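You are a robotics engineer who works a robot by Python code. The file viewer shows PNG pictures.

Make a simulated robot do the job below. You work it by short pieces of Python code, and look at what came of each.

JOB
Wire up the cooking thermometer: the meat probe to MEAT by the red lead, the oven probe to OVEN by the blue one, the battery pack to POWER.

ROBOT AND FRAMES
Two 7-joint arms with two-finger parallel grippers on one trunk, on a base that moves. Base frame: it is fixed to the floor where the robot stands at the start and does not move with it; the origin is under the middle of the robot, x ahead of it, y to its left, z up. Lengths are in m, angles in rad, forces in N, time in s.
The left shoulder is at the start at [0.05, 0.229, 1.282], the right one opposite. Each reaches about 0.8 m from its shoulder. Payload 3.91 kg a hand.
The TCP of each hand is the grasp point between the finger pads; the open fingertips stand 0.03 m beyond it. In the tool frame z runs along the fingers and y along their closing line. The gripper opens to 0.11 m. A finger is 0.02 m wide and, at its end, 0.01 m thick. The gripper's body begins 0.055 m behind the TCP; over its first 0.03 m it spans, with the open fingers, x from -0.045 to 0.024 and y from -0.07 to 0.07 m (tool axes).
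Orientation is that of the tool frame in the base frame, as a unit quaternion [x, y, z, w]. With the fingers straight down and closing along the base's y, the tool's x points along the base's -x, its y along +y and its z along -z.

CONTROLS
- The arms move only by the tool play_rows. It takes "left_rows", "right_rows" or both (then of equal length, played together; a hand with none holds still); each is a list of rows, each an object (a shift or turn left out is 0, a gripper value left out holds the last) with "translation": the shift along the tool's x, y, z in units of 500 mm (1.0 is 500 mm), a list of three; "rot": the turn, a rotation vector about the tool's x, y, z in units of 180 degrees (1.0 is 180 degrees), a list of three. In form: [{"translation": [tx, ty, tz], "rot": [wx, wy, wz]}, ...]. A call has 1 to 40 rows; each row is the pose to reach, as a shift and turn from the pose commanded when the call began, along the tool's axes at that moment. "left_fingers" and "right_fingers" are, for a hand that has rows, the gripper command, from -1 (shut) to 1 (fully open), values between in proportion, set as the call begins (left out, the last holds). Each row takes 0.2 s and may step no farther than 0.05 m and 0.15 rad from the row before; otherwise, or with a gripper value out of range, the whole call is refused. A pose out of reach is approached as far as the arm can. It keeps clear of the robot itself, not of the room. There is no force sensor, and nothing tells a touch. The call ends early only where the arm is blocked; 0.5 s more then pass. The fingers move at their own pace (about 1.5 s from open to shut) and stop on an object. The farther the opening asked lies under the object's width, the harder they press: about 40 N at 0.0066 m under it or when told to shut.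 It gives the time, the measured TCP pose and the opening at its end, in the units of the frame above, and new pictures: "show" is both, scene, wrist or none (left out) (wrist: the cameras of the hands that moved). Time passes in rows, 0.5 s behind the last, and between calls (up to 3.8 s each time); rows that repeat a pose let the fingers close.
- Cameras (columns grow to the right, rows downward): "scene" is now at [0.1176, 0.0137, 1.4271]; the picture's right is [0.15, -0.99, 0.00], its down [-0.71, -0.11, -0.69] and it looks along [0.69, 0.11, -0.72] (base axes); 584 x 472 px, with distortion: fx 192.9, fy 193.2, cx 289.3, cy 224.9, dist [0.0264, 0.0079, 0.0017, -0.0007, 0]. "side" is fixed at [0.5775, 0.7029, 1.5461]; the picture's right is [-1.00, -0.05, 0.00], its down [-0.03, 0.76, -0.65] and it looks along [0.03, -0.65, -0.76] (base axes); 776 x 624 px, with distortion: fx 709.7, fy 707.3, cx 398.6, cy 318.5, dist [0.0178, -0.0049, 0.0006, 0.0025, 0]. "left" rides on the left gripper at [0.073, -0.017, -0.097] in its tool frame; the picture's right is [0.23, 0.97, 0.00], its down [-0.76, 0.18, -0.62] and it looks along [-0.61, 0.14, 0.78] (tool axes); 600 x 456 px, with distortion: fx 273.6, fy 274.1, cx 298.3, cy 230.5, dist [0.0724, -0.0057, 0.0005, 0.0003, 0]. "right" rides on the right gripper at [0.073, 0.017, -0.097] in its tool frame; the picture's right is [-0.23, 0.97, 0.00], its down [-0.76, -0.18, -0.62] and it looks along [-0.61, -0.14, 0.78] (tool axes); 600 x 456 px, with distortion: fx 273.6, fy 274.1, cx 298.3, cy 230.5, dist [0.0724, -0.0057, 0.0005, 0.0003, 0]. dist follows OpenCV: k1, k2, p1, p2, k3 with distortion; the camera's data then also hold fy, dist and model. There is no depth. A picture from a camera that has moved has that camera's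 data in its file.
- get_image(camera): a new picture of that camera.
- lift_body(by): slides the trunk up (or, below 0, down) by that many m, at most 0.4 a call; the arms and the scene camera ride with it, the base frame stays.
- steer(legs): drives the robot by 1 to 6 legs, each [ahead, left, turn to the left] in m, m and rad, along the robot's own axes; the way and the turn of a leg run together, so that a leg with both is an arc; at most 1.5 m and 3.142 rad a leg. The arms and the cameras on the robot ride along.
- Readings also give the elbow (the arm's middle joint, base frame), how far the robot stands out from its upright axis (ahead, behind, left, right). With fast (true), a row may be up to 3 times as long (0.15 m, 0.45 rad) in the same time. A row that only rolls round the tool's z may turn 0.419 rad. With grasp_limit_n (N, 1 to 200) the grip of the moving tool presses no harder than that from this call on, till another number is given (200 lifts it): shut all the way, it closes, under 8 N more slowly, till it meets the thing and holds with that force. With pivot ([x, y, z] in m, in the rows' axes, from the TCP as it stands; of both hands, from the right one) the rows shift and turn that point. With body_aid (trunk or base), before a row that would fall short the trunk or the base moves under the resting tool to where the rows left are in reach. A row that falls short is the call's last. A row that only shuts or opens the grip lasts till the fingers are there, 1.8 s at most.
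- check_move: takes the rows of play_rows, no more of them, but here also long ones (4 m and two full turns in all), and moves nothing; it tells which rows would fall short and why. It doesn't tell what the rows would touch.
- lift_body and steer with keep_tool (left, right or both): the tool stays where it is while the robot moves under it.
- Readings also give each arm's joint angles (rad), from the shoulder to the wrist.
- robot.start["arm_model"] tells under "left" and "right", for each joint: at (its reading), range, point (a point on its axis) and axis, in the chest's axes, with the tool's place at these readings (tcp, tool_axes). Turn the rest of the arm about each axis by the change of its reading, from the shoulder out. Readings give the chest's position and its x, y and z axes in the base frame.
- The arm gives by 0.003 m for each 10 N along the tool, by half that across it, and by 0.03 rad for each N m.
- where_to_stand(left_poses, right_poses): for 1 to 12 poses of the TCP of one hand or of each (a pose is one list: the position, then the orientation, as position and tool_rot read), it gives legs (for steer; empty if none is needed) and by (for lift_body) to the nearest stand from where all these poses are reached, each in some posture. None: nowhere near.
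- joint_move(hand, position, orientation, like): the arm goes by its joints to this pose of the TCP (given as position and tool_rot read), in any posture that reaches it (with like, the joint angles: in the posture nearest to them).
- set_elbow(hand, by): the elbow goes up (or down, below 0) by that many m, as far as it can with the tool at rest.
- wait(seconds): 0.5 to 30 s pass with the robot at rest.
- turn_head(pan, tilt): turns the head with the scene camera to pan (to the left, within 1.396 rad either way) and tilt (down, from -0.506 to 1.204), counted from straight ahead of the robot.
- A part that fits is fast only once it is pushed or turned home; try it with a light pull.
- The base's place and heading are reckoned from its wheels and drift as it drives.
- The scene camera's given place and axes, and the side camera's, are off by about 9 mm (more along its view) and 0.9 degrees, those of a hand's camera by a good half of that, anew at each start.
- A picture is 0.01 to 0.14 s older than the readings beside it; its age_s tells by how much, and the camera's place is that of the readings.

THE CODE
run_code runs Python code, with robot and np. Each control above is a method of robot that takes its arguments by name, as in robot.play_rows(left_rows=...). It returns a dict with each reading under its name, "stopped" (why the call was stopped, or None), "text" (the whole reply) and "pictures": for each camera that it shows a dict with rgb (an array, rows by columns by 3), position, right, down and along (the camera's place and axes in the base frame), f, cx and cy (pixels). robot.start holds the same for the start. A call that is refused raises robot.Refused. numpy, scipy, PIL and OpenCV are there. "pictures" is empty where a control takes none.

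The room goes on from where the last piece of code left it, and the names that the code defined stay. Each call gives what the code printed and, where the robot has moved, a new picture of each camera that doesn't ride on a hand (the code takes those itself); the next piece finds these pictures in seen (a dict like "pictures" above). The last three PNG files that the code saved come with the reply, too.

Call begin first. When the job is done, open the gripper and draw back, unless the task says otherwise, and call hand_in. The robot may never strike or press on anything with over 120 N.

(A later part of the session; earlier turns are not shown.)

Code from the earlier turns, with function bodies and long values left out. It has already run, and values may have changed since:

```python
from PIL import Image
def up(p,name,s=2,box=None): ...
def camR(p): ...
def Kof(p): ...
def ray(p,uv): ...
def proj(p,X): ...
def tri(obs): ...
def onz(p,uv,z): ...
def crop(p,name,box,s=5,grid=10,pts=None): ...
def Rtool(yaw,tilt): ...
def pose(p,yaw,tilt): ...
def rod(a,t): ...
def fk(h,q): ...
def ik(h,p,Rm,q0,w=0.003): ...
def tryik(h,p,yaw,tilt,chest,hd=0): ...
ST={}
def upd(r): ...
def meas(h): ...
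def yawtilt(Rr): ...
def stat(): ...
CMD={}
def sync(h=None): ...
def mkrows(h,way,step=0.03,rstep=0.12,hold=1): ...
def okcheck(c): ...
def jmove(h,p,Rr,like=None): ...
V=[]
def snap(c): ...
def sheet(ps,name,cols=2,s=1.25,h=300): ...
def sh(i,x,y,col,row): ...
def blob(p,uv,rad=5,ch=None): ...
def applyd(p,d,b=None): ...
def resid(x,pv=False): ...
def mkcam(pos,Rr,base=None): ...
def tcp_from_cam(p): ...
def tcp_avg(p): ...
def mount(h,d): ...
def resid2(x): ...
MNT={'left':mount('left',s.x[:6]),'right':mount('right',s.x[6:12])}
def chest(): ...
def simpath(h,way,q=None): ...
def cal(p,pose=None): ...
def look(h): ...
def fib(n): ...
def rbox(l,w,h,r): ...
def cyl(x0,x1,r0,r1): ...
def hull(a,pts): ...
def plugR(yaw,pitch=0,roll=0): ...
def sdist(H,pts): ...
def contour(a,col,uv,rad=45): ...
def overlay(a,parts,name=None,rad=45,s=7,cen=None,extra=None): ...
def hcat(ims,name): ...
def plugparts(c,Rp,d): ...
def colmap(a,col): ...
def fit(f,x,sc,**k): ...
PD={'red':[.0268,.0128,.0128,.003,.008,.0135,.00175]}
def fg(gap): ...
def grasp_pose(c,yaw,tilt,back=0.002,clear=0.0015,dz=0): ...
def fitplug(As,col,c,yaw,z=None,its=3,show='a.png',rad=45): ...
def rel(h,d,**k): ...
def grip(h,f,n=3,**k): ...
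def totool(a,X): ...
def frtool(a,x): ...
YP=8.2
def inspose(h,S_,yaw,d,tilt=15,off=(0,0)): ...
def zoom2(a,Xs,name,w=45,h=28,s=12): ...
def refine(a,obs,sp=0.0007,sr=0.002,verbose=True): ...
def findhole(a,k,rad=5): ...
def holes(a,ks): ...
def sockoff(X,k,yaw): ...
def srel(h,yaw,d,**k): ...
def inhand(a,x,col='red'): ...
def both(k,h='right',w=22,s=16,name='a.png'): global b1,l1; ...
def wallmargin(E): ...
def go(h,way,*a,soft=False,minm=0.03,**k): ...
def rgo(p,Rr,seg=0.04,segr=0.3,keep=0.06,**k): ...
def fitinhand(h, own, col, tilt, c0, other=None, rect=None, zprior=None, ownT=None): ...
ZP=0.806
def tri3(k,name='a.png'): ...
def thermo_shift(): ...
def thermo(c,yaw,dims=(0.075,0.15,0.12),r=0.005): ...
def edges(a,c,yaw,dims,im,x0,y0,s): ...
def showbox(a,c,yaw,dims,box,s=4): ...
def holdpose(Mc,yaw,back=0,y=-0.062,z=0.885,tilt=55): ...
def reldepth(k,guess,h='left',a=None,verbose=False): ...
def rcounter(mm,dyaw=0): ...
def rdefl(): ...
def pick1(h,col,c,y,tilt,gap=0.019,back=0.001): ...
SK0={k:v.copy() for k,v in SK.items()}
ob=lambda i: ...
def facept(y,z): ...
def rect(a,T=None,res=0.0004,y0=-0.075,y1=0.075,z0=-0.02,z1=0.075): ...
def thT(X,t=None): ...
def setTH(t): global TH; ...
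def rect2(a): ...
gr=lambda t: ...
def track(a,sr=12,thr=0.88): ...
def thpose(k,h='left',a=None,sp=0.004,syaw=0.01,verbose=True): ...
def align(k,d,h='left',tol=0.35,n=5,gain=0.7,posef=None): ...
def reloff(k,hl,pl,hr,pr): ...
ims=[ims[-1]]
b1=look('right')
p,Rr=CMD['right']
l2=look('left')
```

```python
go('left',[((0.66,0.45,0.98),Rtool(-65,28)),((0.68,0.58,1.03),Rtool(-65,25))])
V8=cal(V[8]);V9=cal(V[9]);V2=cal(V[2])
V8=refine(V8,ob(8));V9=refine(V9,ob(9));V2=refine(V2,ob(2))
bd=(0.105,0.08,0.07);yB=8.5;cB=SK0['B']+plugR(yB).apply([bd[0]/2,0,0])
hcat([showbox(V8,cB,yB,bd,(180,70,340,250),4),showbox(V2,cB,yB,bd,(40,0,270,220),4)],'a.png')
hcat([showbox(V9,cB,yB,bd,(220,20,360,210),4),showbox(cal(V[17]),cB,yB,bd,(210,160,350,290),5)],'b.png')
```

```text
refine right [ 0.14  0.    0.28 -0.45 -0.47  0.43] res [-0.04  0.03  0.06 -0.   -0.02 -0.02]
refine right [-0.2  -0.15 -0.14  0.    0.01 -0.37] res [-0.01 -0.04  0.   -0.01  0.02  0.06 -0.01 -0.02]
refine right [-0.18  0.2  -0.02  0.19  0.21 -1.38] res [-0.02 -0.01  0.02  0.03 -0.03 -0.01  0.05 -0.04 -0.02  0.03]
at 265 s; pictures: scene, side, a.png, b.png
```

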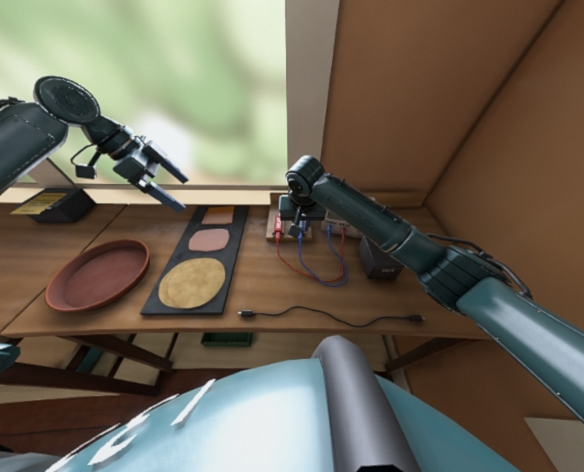

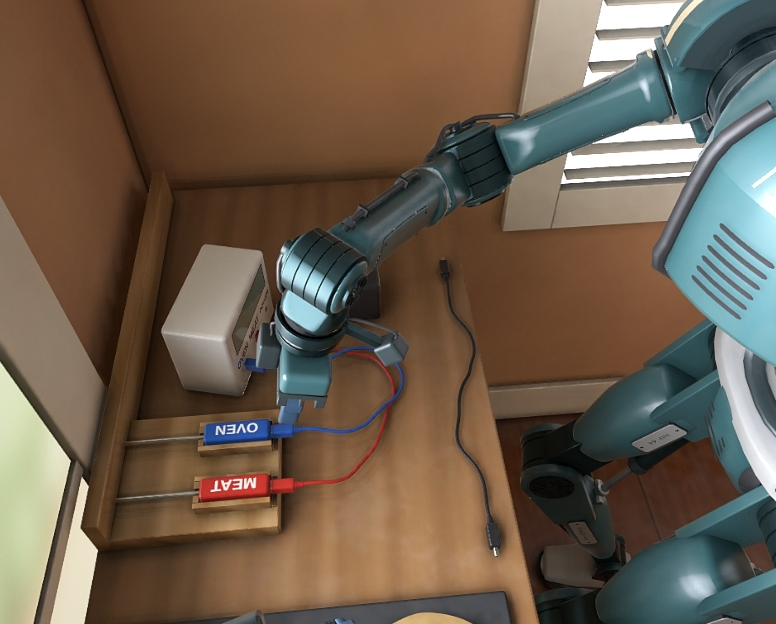

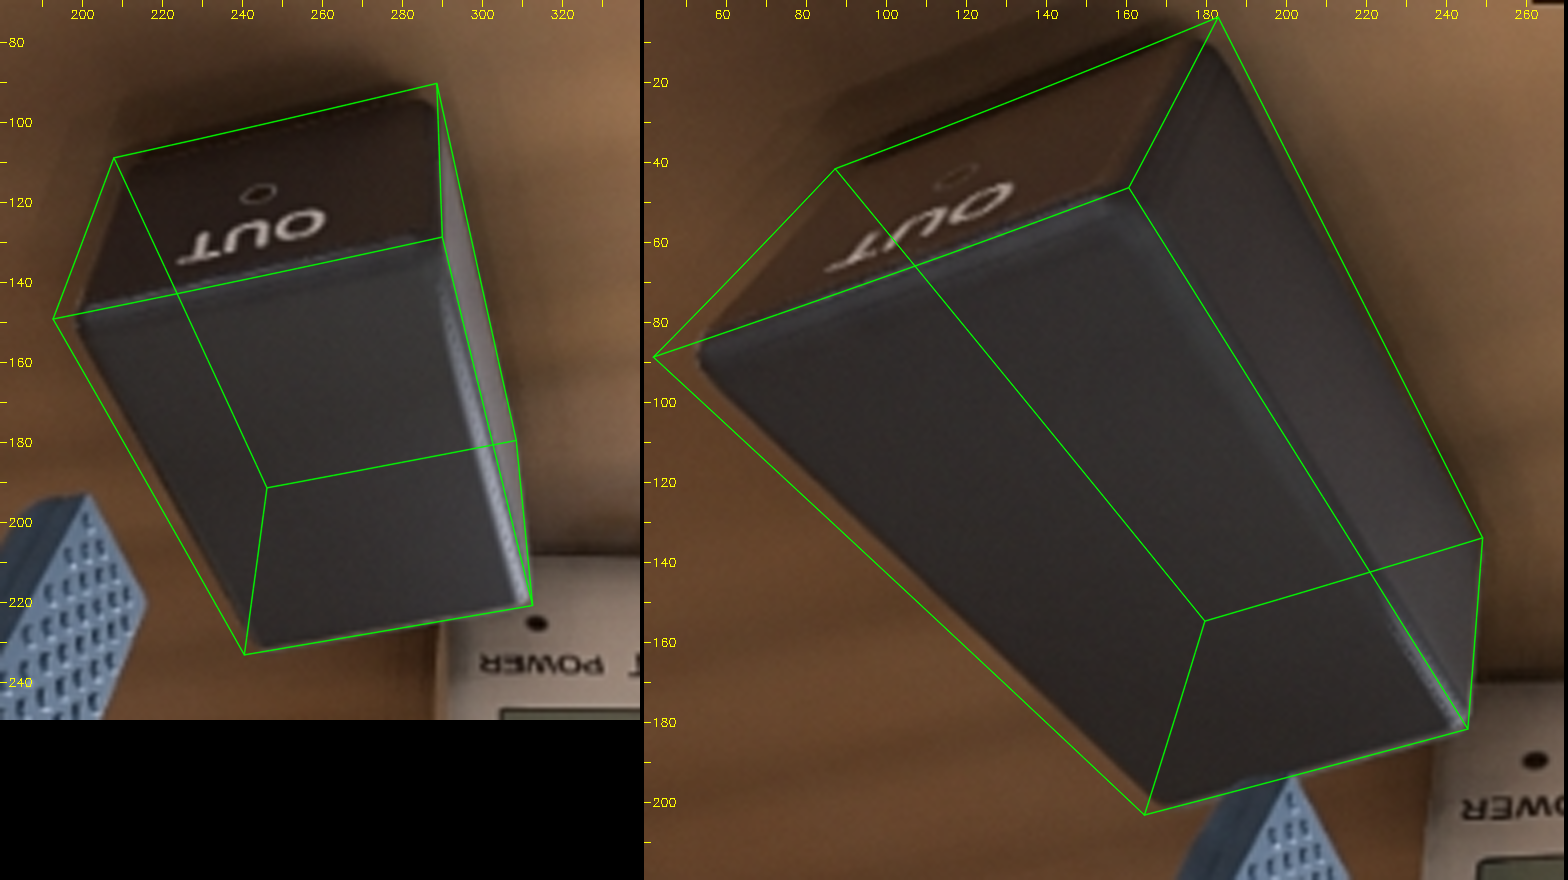

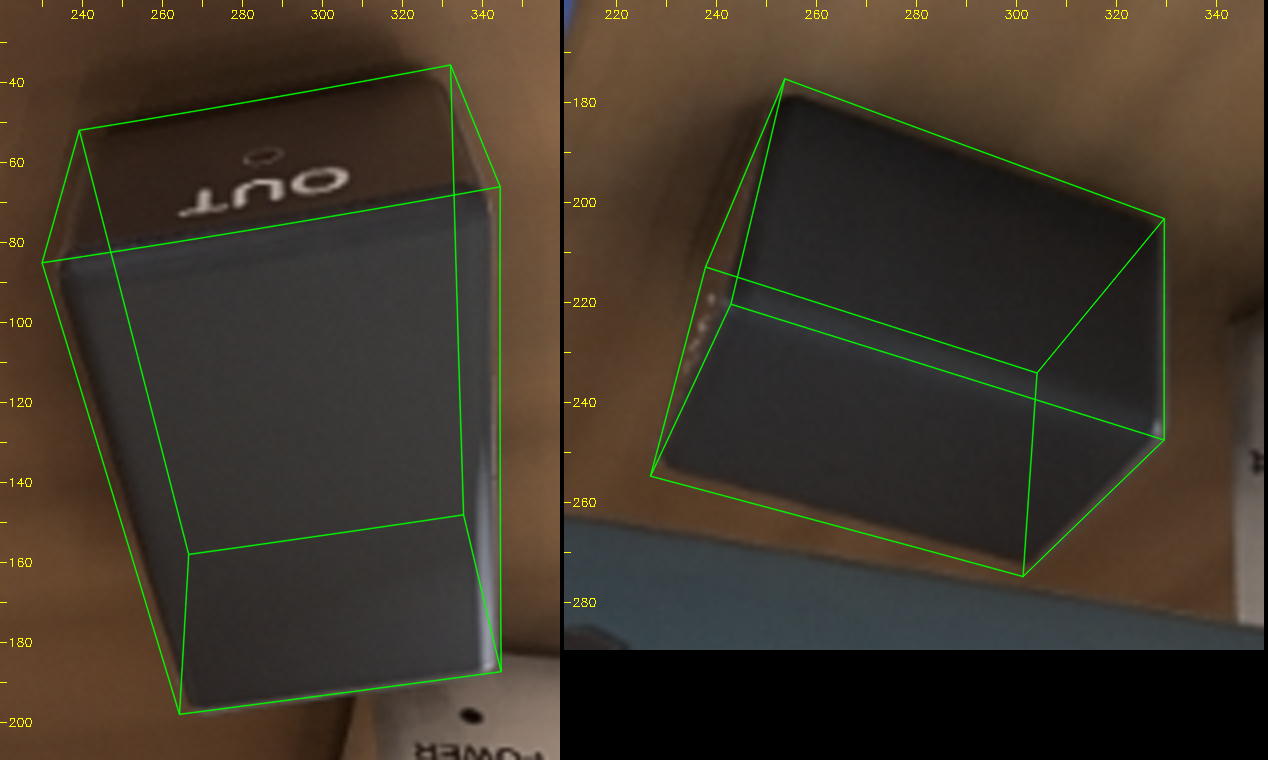

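```python
bd=(0.106,0.078,0.07);cB=SK0['B']+plugR(yB).apply([bd[0]/2,0.0005,0])
stat()
cB2=np.array([0.693,0.019,0]);yB2=-5
for t in(20,30):
    way=[((0.69,0.20,0.96),Rtool(8.5,t)),((0.688,0.04,0.95),Rtool(8.5,t)),((cB[0],cB[1],0.872),Rtool(8.5,t)),((cB2[0],cB2[1],0.875),Rtool(yB2,t))]
    o=simpath('right',way);print(t,[(round(wallmargin(e[0]),3),round(e[0][2],2),round(e[2][5],2)) for e in o[::5]+[o[-1]]])
    print(robot.check_move(right_rows=mkrows('right',way)[0])['text'])
```

```text
left [0.6798 0.5823 1.0316] [-64.97  25.35  -0.02] gap 0.1099 q [0.913, 1.14, -0.6, 1.667, 1.637, -1.616, -0.719] elb [0.3762, 0.7348, 1.0961]
right [0.7176 0.2749 0.9122] [ 8.33 15.09  0.05] gap 0.0216 q [1.04, 0.017, -1.087, 1.37, 0.71, -1.705, 0.934] elb [0.5308, 0.012, 1.0231]
t 265.3 base [0.2103, 0.2284, 0.001] chest [0.2054, 0.228, 1.1713] out [0.544, 0.295, 0.573, 0.295]
20 [(np.float64(0.192), np.float64(1.02), np.float64(-1.72)), (np.float64(0.15), np.float64(1.02), np.float64(-1.8)), (np.float64(0.11), np.float64(1.02), np.float64(-1.83)), (np.float64(0.07), np.float64(1.02), np.float64(-1.8)), (np.float64(0.034), np.float64(1.02), np.float64(-1.76)), (np.float64(0.008), np.float64(1.02), np.float64(-1.68)), (np.float64(0.012), np.float64(1.0), np.float64(-1.55)), (np.float64(0.011), np.float64(1.0), np.float64(-1.58)), (np.float64(0.011), np.float64(1.0), np.float64(-1.59))]
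every row is in reach
30 [(np.float64(0.191), np.float64(1.02), np.float64(-1.72)), (np.float64(0.14), np.float64(1.01), np.float64(-1.74)), (np.float64(0.095), np.float64(1.01), np.float64(-1.73)), (np.float64(0.054), np.float64(1.01), np.float64(-1.68)), (np.float64(0.016), np.float64(1.02), np.float64(-1.61)), (np.float64(-0.009), np.float64(1.02), np.float64(-1.52)), (np.float64(-0.004), np.float64(1.01), np.float64(-1.38)), (np.float64(-0.001), np.float64(1.0), np.float64(-1.45)), (np.float64(-0.001), np.float64(1.0), np.float64(-1.47))]
every row is in reach
at 265 s; pictures: scene, side
```

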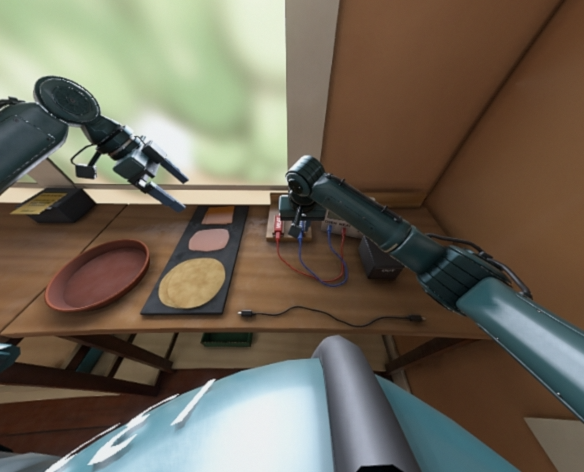

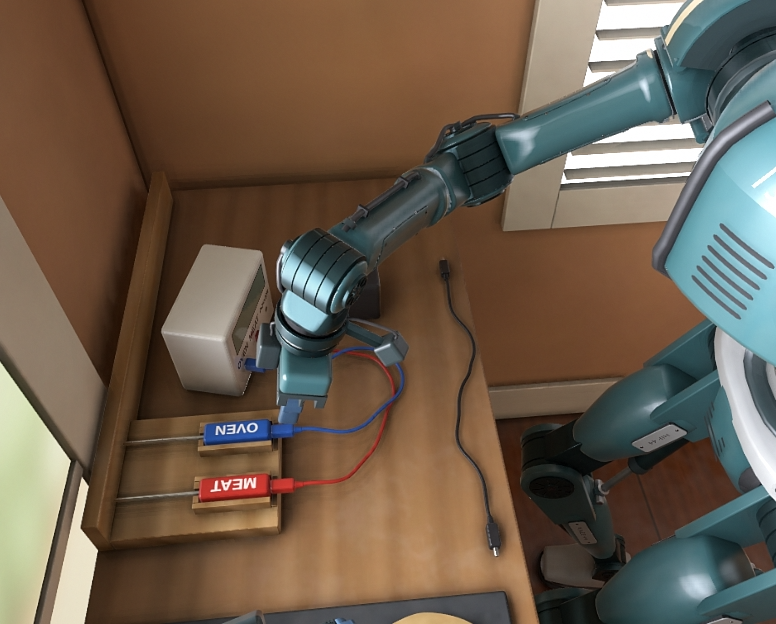

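```python
rgo((0.69,0.20,0.96),Rtool(8.5,30),keep=0.09,fingers=fg(0.1))
rgo((0.67,0.038,0.93),Rtool(8.5,30),keep=0.085,seg=0.03);stat()
b1=look('right');Image.fromarray(showbox(b1,cB,yB,bd,(100,0,500,300),3)).save('a.png')
```

```text
elbow [0.5131, -0.0828, 1.0121] 0.109
elbow lowered [0.4846, -0.0826, 0.9737] 0.113
elbow lowered [0.4344, -0.0771, 0.93] 0.125
wall margin pred 0.070 got 0.069
elbow [0.3913, -0.14, 0.9285] 0.069
left [0.68   0.583  1.0303] [-64.86  25.3    0.05] gap 0.1099 q [0.913, 1.138, -0.6, 1.669, 1.635, -1.616, -0.716] elb [0.3741, 0.7341, 1.0987]
right [0.674  0.0359 0.9304] [ 8.49 30.01  0.22] gap 0.1 q [0.431, 0.487, -0.415, 2.121, 0.476, -1.761, 0.487] elb [0.3913, -0.14, 0.9285]
t 274.0 base [0.2103, 0.2284, 0.001] chest [0.2051, 0.2275, 1.1714] out [0.544, 0.295, 0.573, 0.435]
at 274 s; pictures: scene, side, a.png
```

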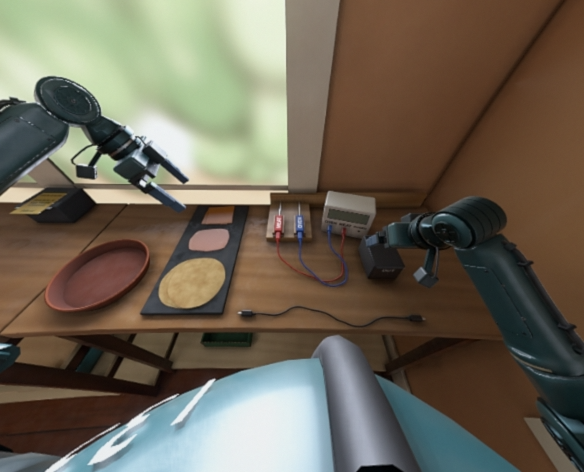

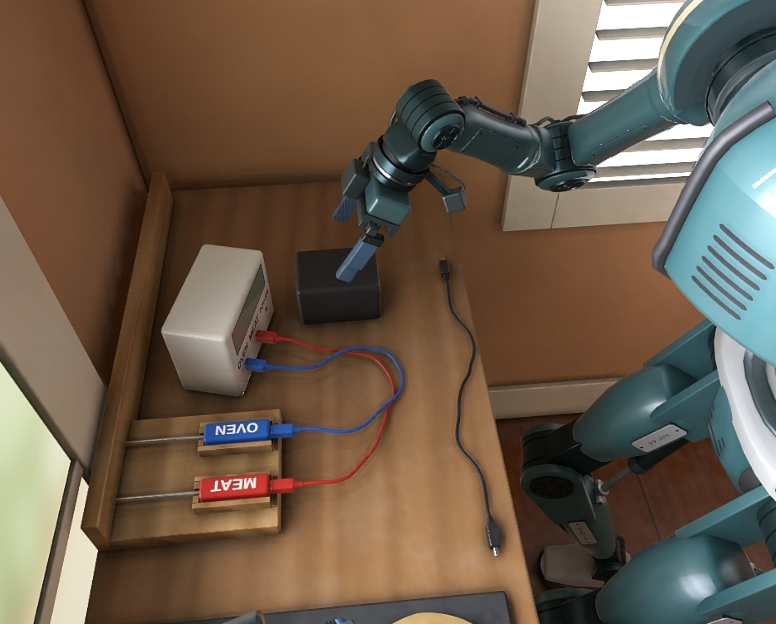

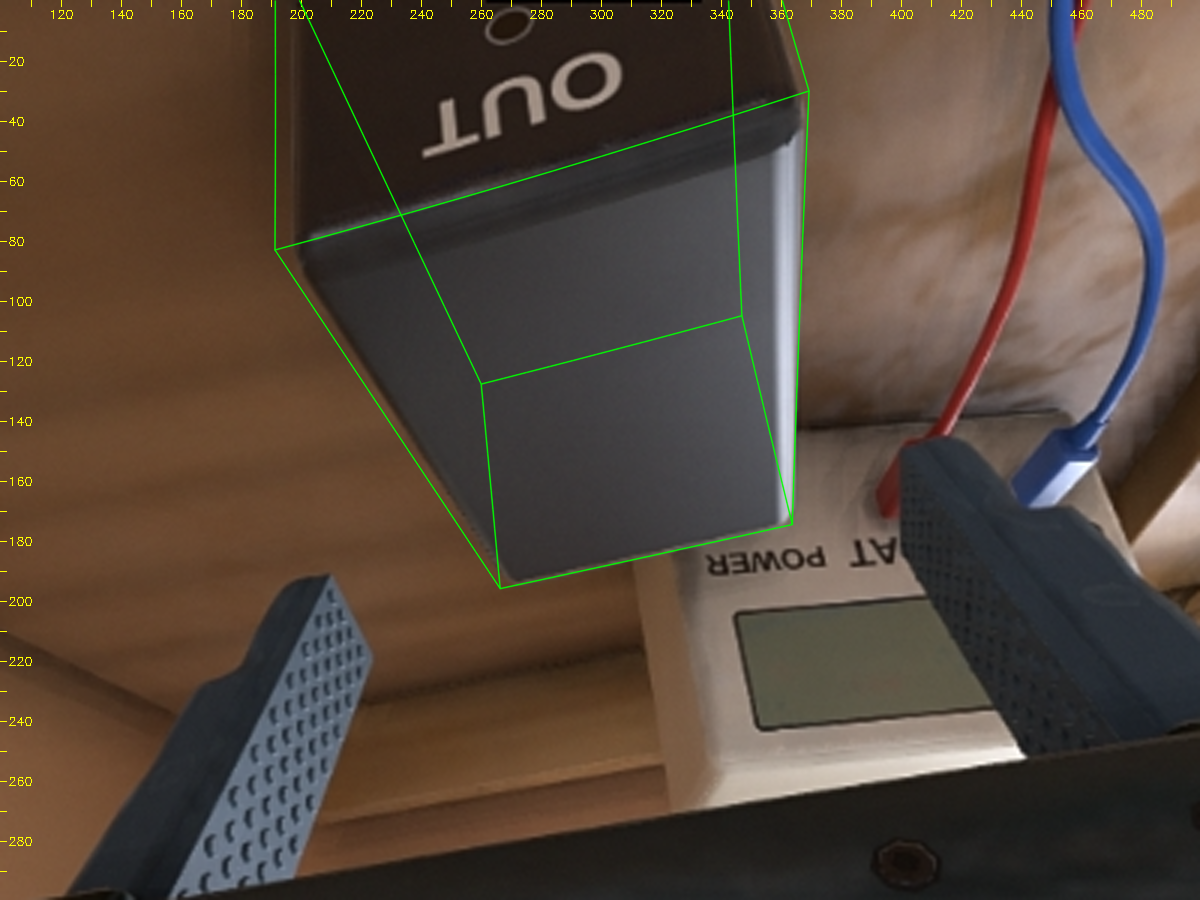

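```python
BREF=b1
pB=np.array([cB[0]-0.004,cB[1]+0.0003,0.868])
go('right',(pB,Rtool(8.5,30)),step=0.012,hold=2)
print(grip('right',-1,5,grasp_limit_n=35));a=look('right');BREF2=a;print(a['T'][0]-pB)
rel('right',[0,0,0.005],step=0.003,hold=2);a=look('right');print(a['T'][0]-CMD['right'][0],yawtilt(a['T'][1]))
pB2=np.array([cB2[0]-0.004,cB2[1],0.873])
go('right',(pB2,Rtool(yB2,30)),step=0.005,rstep=0.04,hold=1)
rel('right',[0,0,-0.005],step=0.002,hold=2)
grip('right',fg(0.098),3,grasp_limit_n=200)
p,Rr=CMD['right'];go('right',(p+[-0.025,0,0.06],Rr),step=0.015,hold=3);stat()
b1=look('right');Image.fromarray(showbox(b1,cB2,yB2,bd,(100,0,500,300),3)).save('a.png')
```

```text
0.08
[ 0.0006 -0.0005 -0.0017]
[ 0.0009 -0.0006 -0.0013] [ 8.35 29.87  0.05]
left [0.68   0.5827 1.0304] [-64.97  25.2    0.01] gap 0.1099 q [0.913, 1.138, -0.6, 1.669, 1.635, -1.616, -0.716] elb [0.3741, 0.7341, 1.0987]
right [0.6667 0.017  0.9273] [-4.87 29.94 -0.  ] gap 0.098 q [0.393, 0.454, -0.394, 2.147, 0.333, -1.843, 0.642] elb [0.3786, -0.128, 0.9179]
t 284.1 base [0.2103, 0.2284, 0.001] chest [0.2058, 0.2283, 1.1719] out [0.544, 0.295, 0.573, 0.425]
at 284 s; pictures: scene, side, a.png
```

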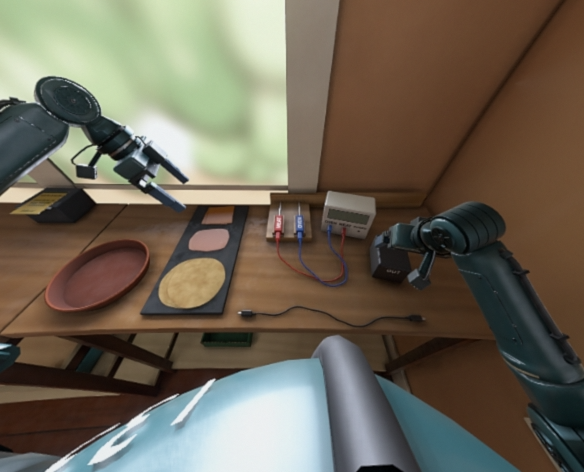

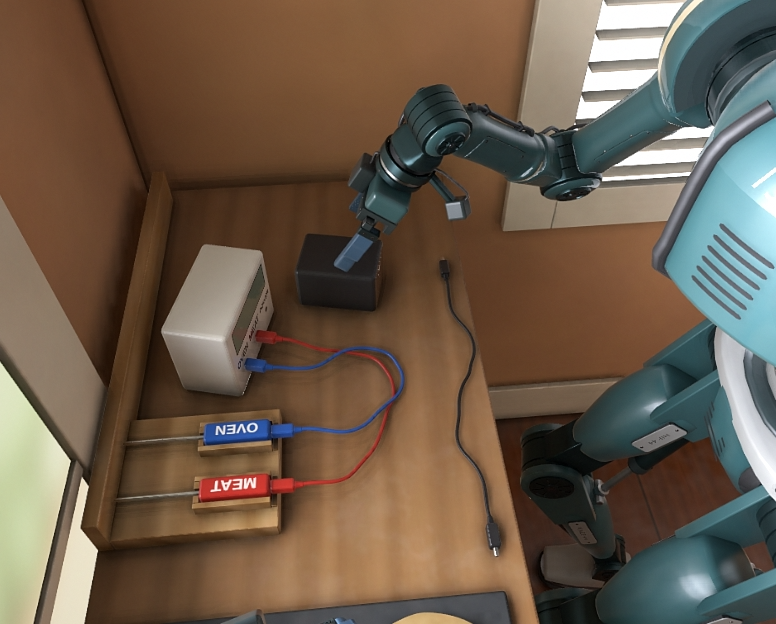

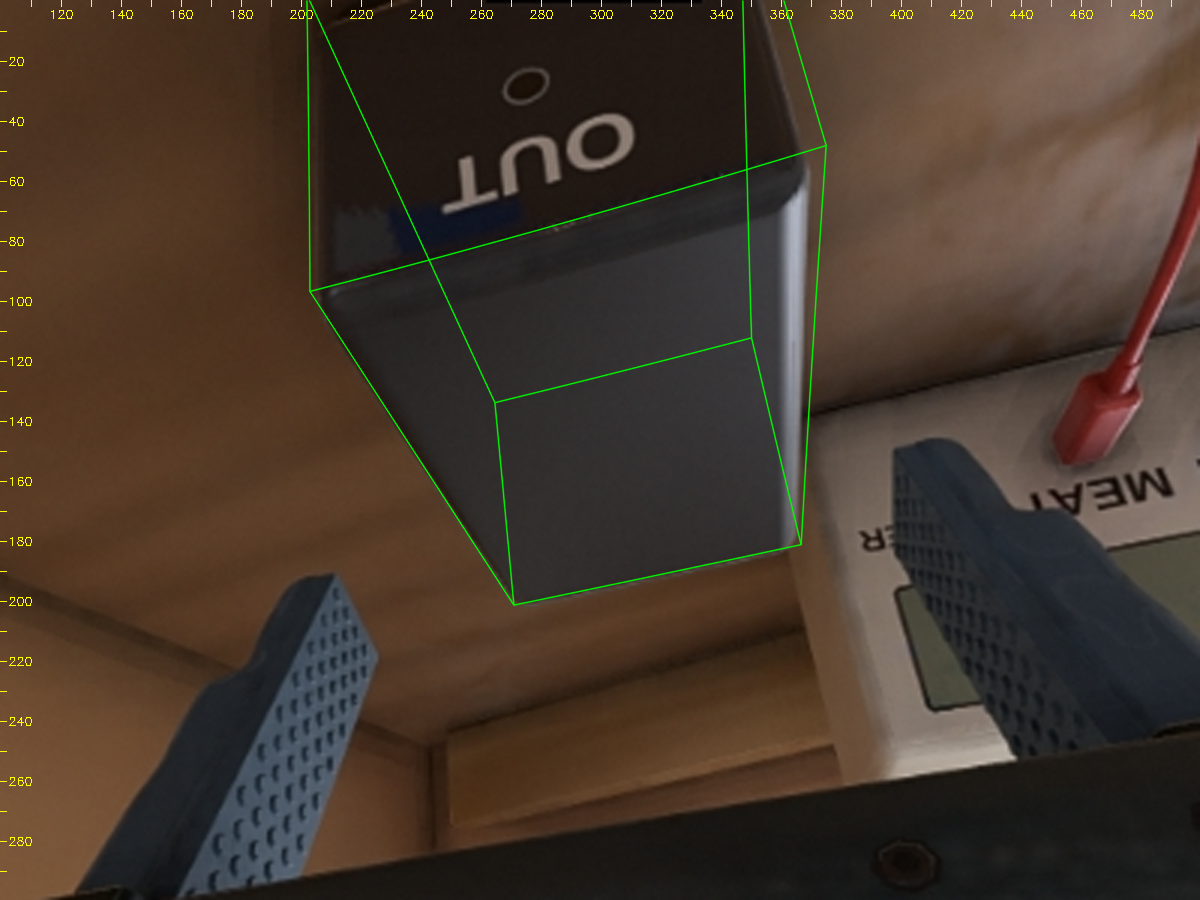

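```python
BREF3=b1
rgo((0.66,0.12,0.95),Rtool(0,25),keep=0.05);m1=look('right')
rgo((0.62,0.25,0.95),Rtool(30,20),keep=0.05,seg=0.06)
upd(robot.set_elbow(hand='right',by=0.06));print(ST['right_elbow'],wallmargin(ST['right_elbow']))
rgo((0.515,0.395,0.885),Rtool(40,10),seg=0.08,hold=3);k1=look('right')
rgo((0.495,0.37,0.885),Rtool(98,10),seg=0.08,hold=3,fingers=fg(0.05));grip('right',fg(0.05),2);k2=look('right');stat()
X=np.array([0.493,0.379,ZP]);ims=[]
for a in(k1,k2):
    u,v=proj(a,X);ims.append(crop(a,None,(int(u)-50,int(v)-45,int(u)+50,int(v)+45),8,5))
hcat(ims,'a.png');up(m1,'b.png')
```

```text
elbow [0.4454, -0.0745, 0.9332] 0.127
elbow [0.5121, -0.049, 0.9996] 0.143
[0.5393, -0.0713, 1.0595] 0.11659800000000003
elbow [0.5225, 0.0741, 1.0303] 0.264
elbow [0.5397, 0.0387, 1.0451] 0.227
left [0.68   0.5828 1.0302] [-64.97  25.2    0.01] gap 0.1099 q [0.909, 1.14, -0.602, 1.669, 1.635, -1.613, -0.717] elb [0.3741, 0.734, 1.1028]
right [0.4954 0.3701 0.885 ] [97.95 10.3  -0.31] gap 0.0504 q [1.159, -0.061, -1.553, 1.724, 1.155, -1.494, 0.054] elb [0.5397, 0.0387, 1.0451]
t 300.1 base [0.2103, 0.2284, 0.001] chest [0.2057, 0.228, 1.1722] out [0.544, 0.295, 0.573, 0.295]
at 300 s; pictures: scene, side, a.png, b.png
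```

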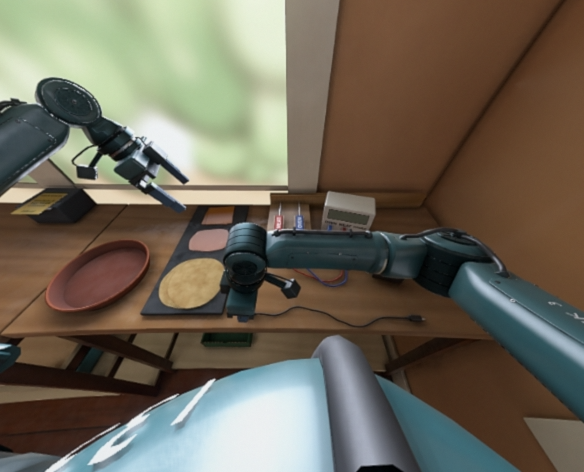

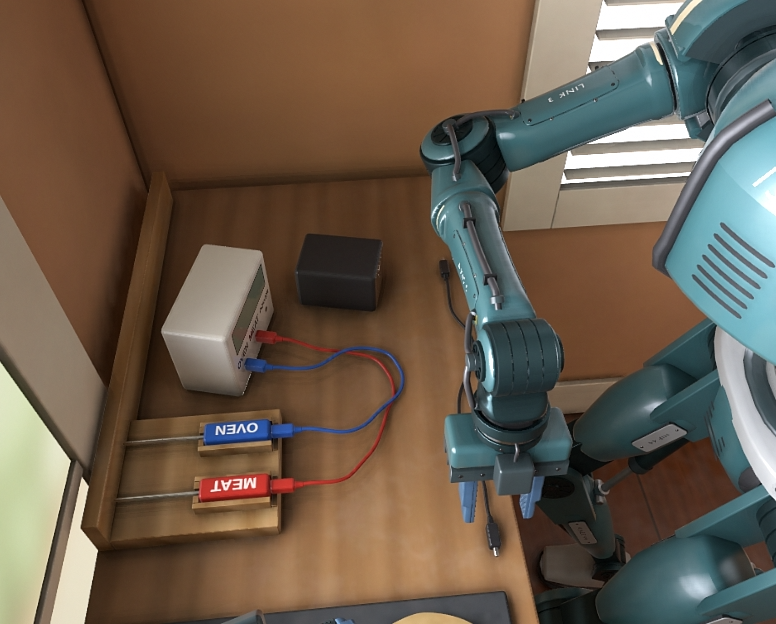

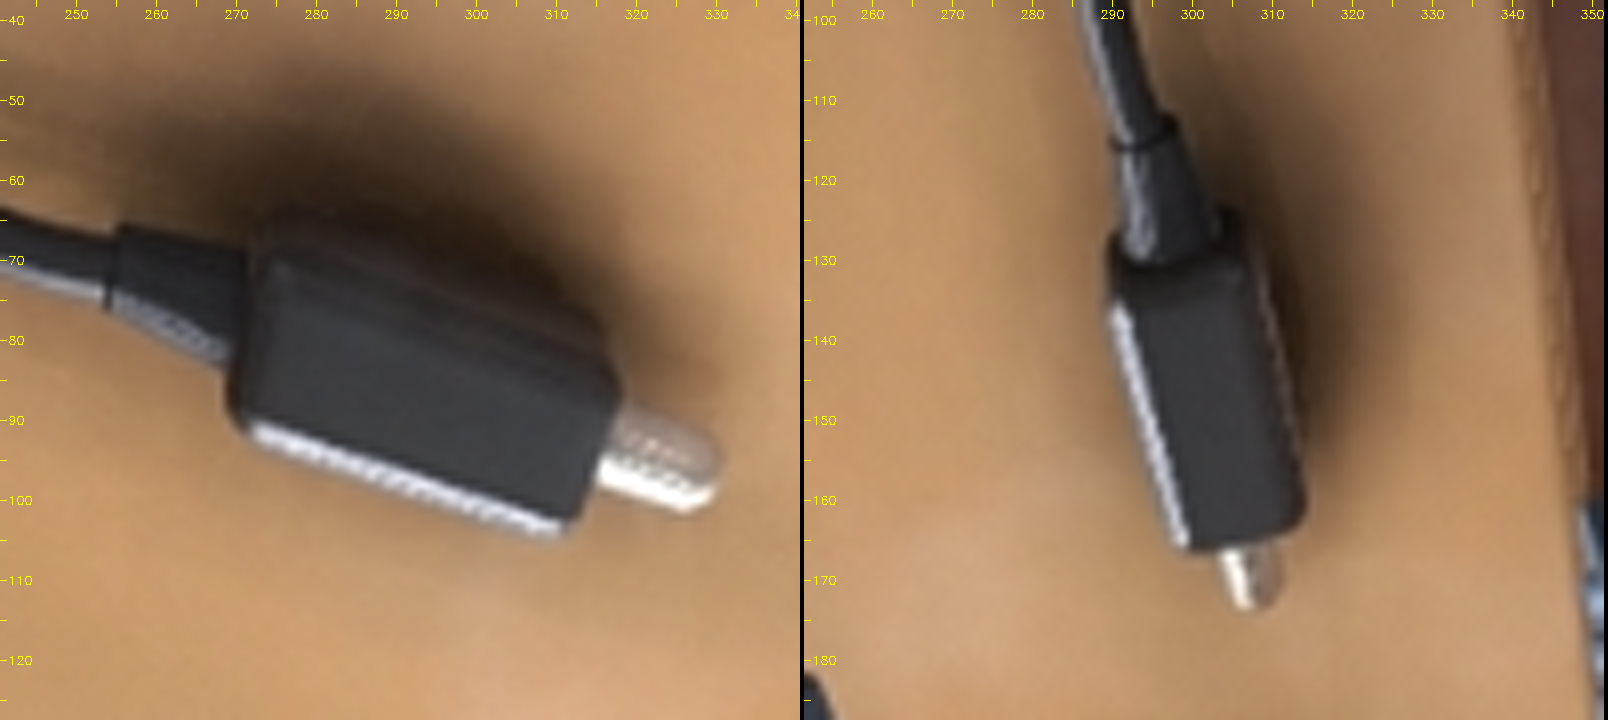

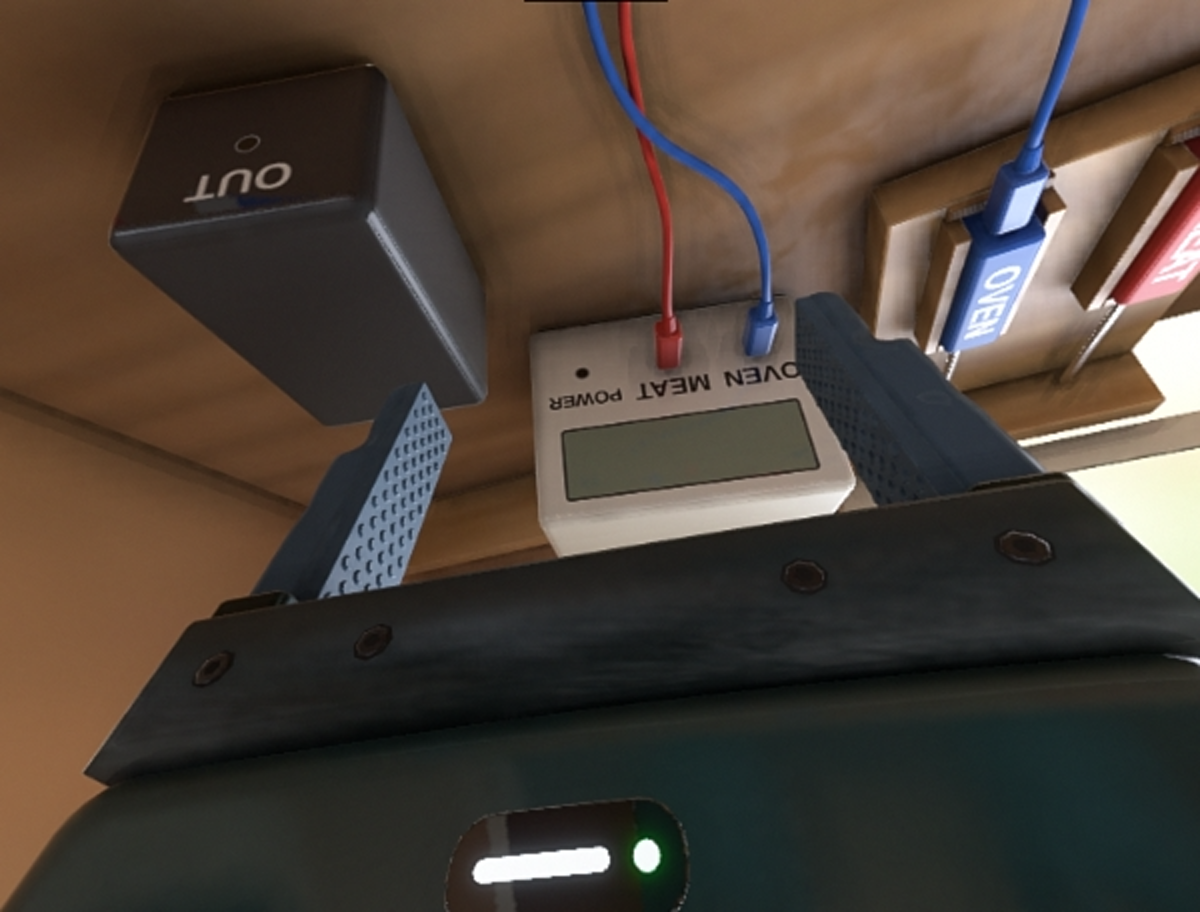

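```python
e1=[onz(k1,(254.8,70.8),ZP),onz(k2,(294,113.8),ZP)];e2=[onz(k1,(329,97.3),ZP),onz(k2,(308,171.3),ZP)];print(e1,e2)
A_,B_=np.mean(e1,0),np.mean(e2,0);yk=np.degrees(np.arctan2(*(B_-A_)[[1,0]]));print(np.linalg.norm(B_-A_),yk)
PD['black']=[.0262,.0122,.0122,.0025,.008,.0095,.00275]
ck=A_+plugR(yk).apply([0.0211,0,0])
hcat([overlay(a,plugparts(ck,plugR(yk),PD['black']),rad=48,s=7) for a in(k1,k2)],'c.png')
go('right',grasp_pose(ck,yk,20,dz=0.022,back=0.003),fingers=fg(0.021),hold=4)
a=look('right');print((a['T'][0]-CMD['right'][0])*1000)
overlay(a,plugparts(ck,plugR(yk),PD['black']),'a.png',rad=48,s=8)
```

```text
[array([0.4961, 0.3585, 0.806 ]), array([0.4966, 0.3583, 0.806 ])] [array([0.4903, 0.4021, 0.806 ]), array([0.4909, 0.4016, 0.806 ])]
0.04384626578172734 97.53353479820423
[0.2217 1.0709 0.1935]
at 301 s; pictures: scene, side, c.png, a.png
```

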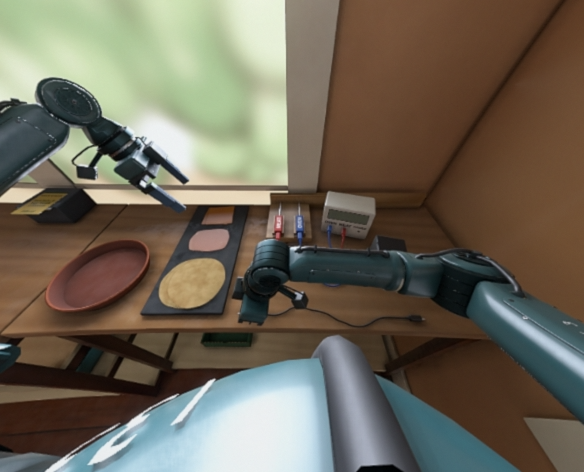

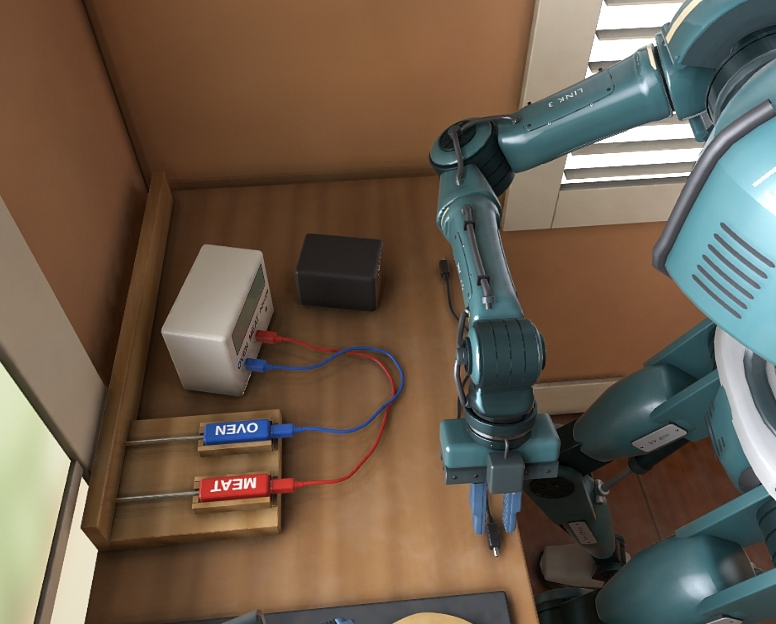

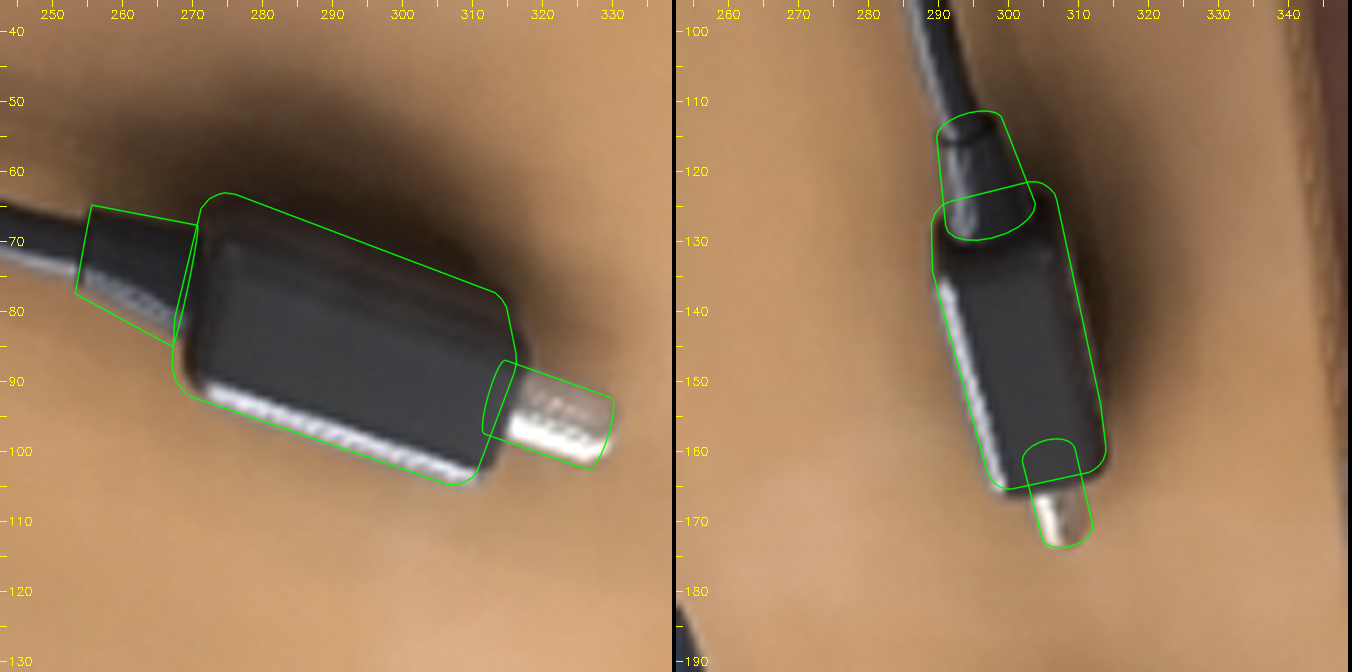

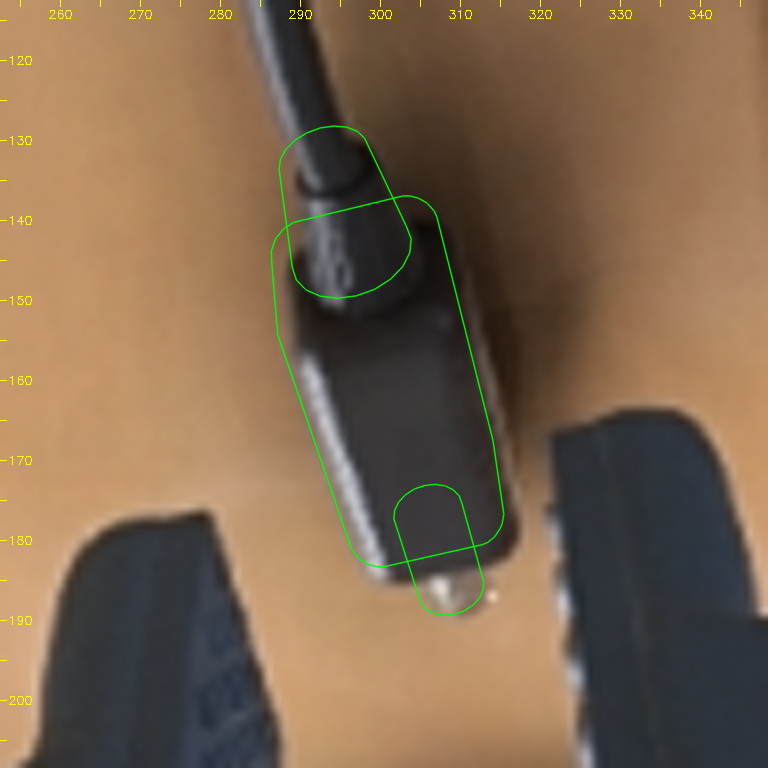

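```python
PD['black']=[.026,.012,.012,.0025,.009,.009,.00275]
ck=ck+plugR(yk).apply([0.0012,0.0005,0])
go('right',grasp_pose(ck,yk,20,dz=0.0,back=0.003),step=0.005,hold=2)
a=look('right');print((a['T'][0]-CMD['right'][0])*1000,totool(a,ck))
overlay(a,plugparts(ck,plugR(yk),PD['black']),'a.png',rad=48,s=8)
```

```text
[-0.2603 -0.4937 -0.6023] [-0.0038 -0.0003  0.0291]
at 303 s; pictures: scene, side, a.png
```

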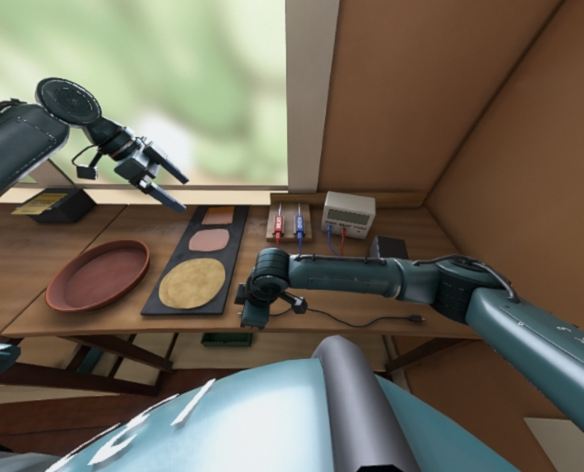

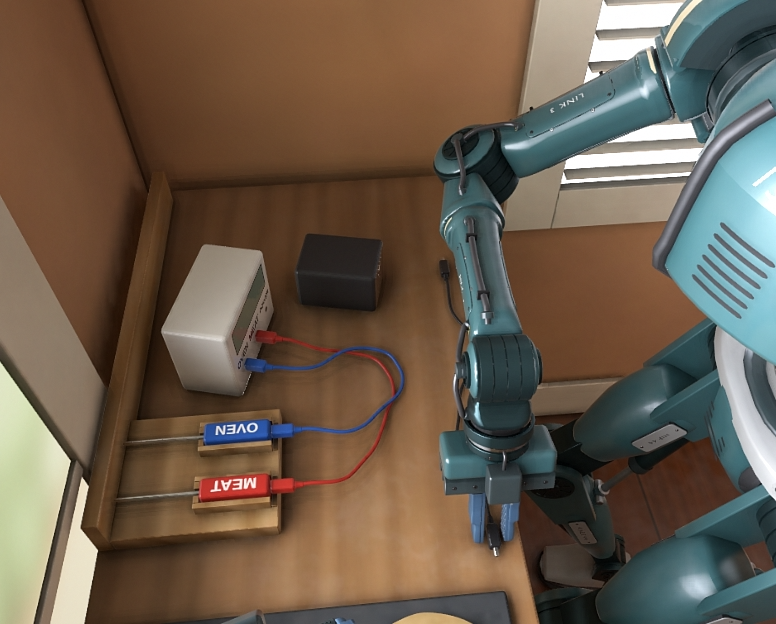

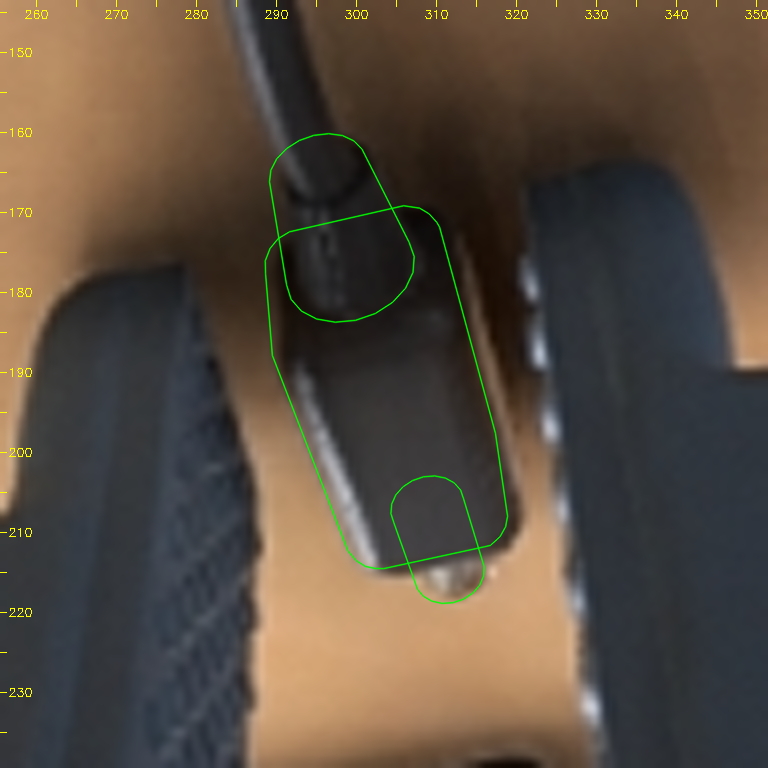

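```python
srel('right',yk,[0,0.5,0],hold=1)
print(grip('right',-1));g0=look('right')
rel('right',[0.02,0,0.05],step=0.015,hold=2);g1=look('right');print(ST['right_finger_gap'])
cc=totool(g0,ck+plugR(yk).apply([0.0003,0,0]));cc[1]=0;print(cc,g0['T'][0])
Rin20=Rtool(0,20).inv();ct=mkcam(*MNT['right'],g1)
hcat([overlay(mkcam(*MNT['right'],g),plugparts(cc,Rin20,PD['black']),rad=40,s=9) for g in(g0,g1)],'a.png')
go('right',[((0.61,0.35,0.92),Rtool(60,20)),((0.68,0.25,0.94),Rtool(25,20))],step=0.015,rstep=0.08);stat()
```

```text
0.0115
0.0115
[-0.0042  0.      0.0293] [0.4944 0.3669 0.8321]
left [0.6801 0.5828 1.0302] [-64.97  25.2    0.01] gap 0.1099 q [0.913, 1.138, -0.6, 1.669, 1.635, -1.614, -0.717] elb [0.373, 0.7347, 1.0977]
right [0.6801 0.2475 0.9398] [25.13 20.09  0.13] gap 0.0115 q [1.182, 0.264, -1.286, 1.709, 0.942, -1.566, 0.885] elb [0.5381, -0.0606, 1.062]
t 309.7 base [0.2103, 0.2284, 0.001] chest [0.2061, 0.2267, 1.1723] out [0.544, 0.295, 0.573, 0.351]
at 310 s; pictures: scene, side, a.png
```

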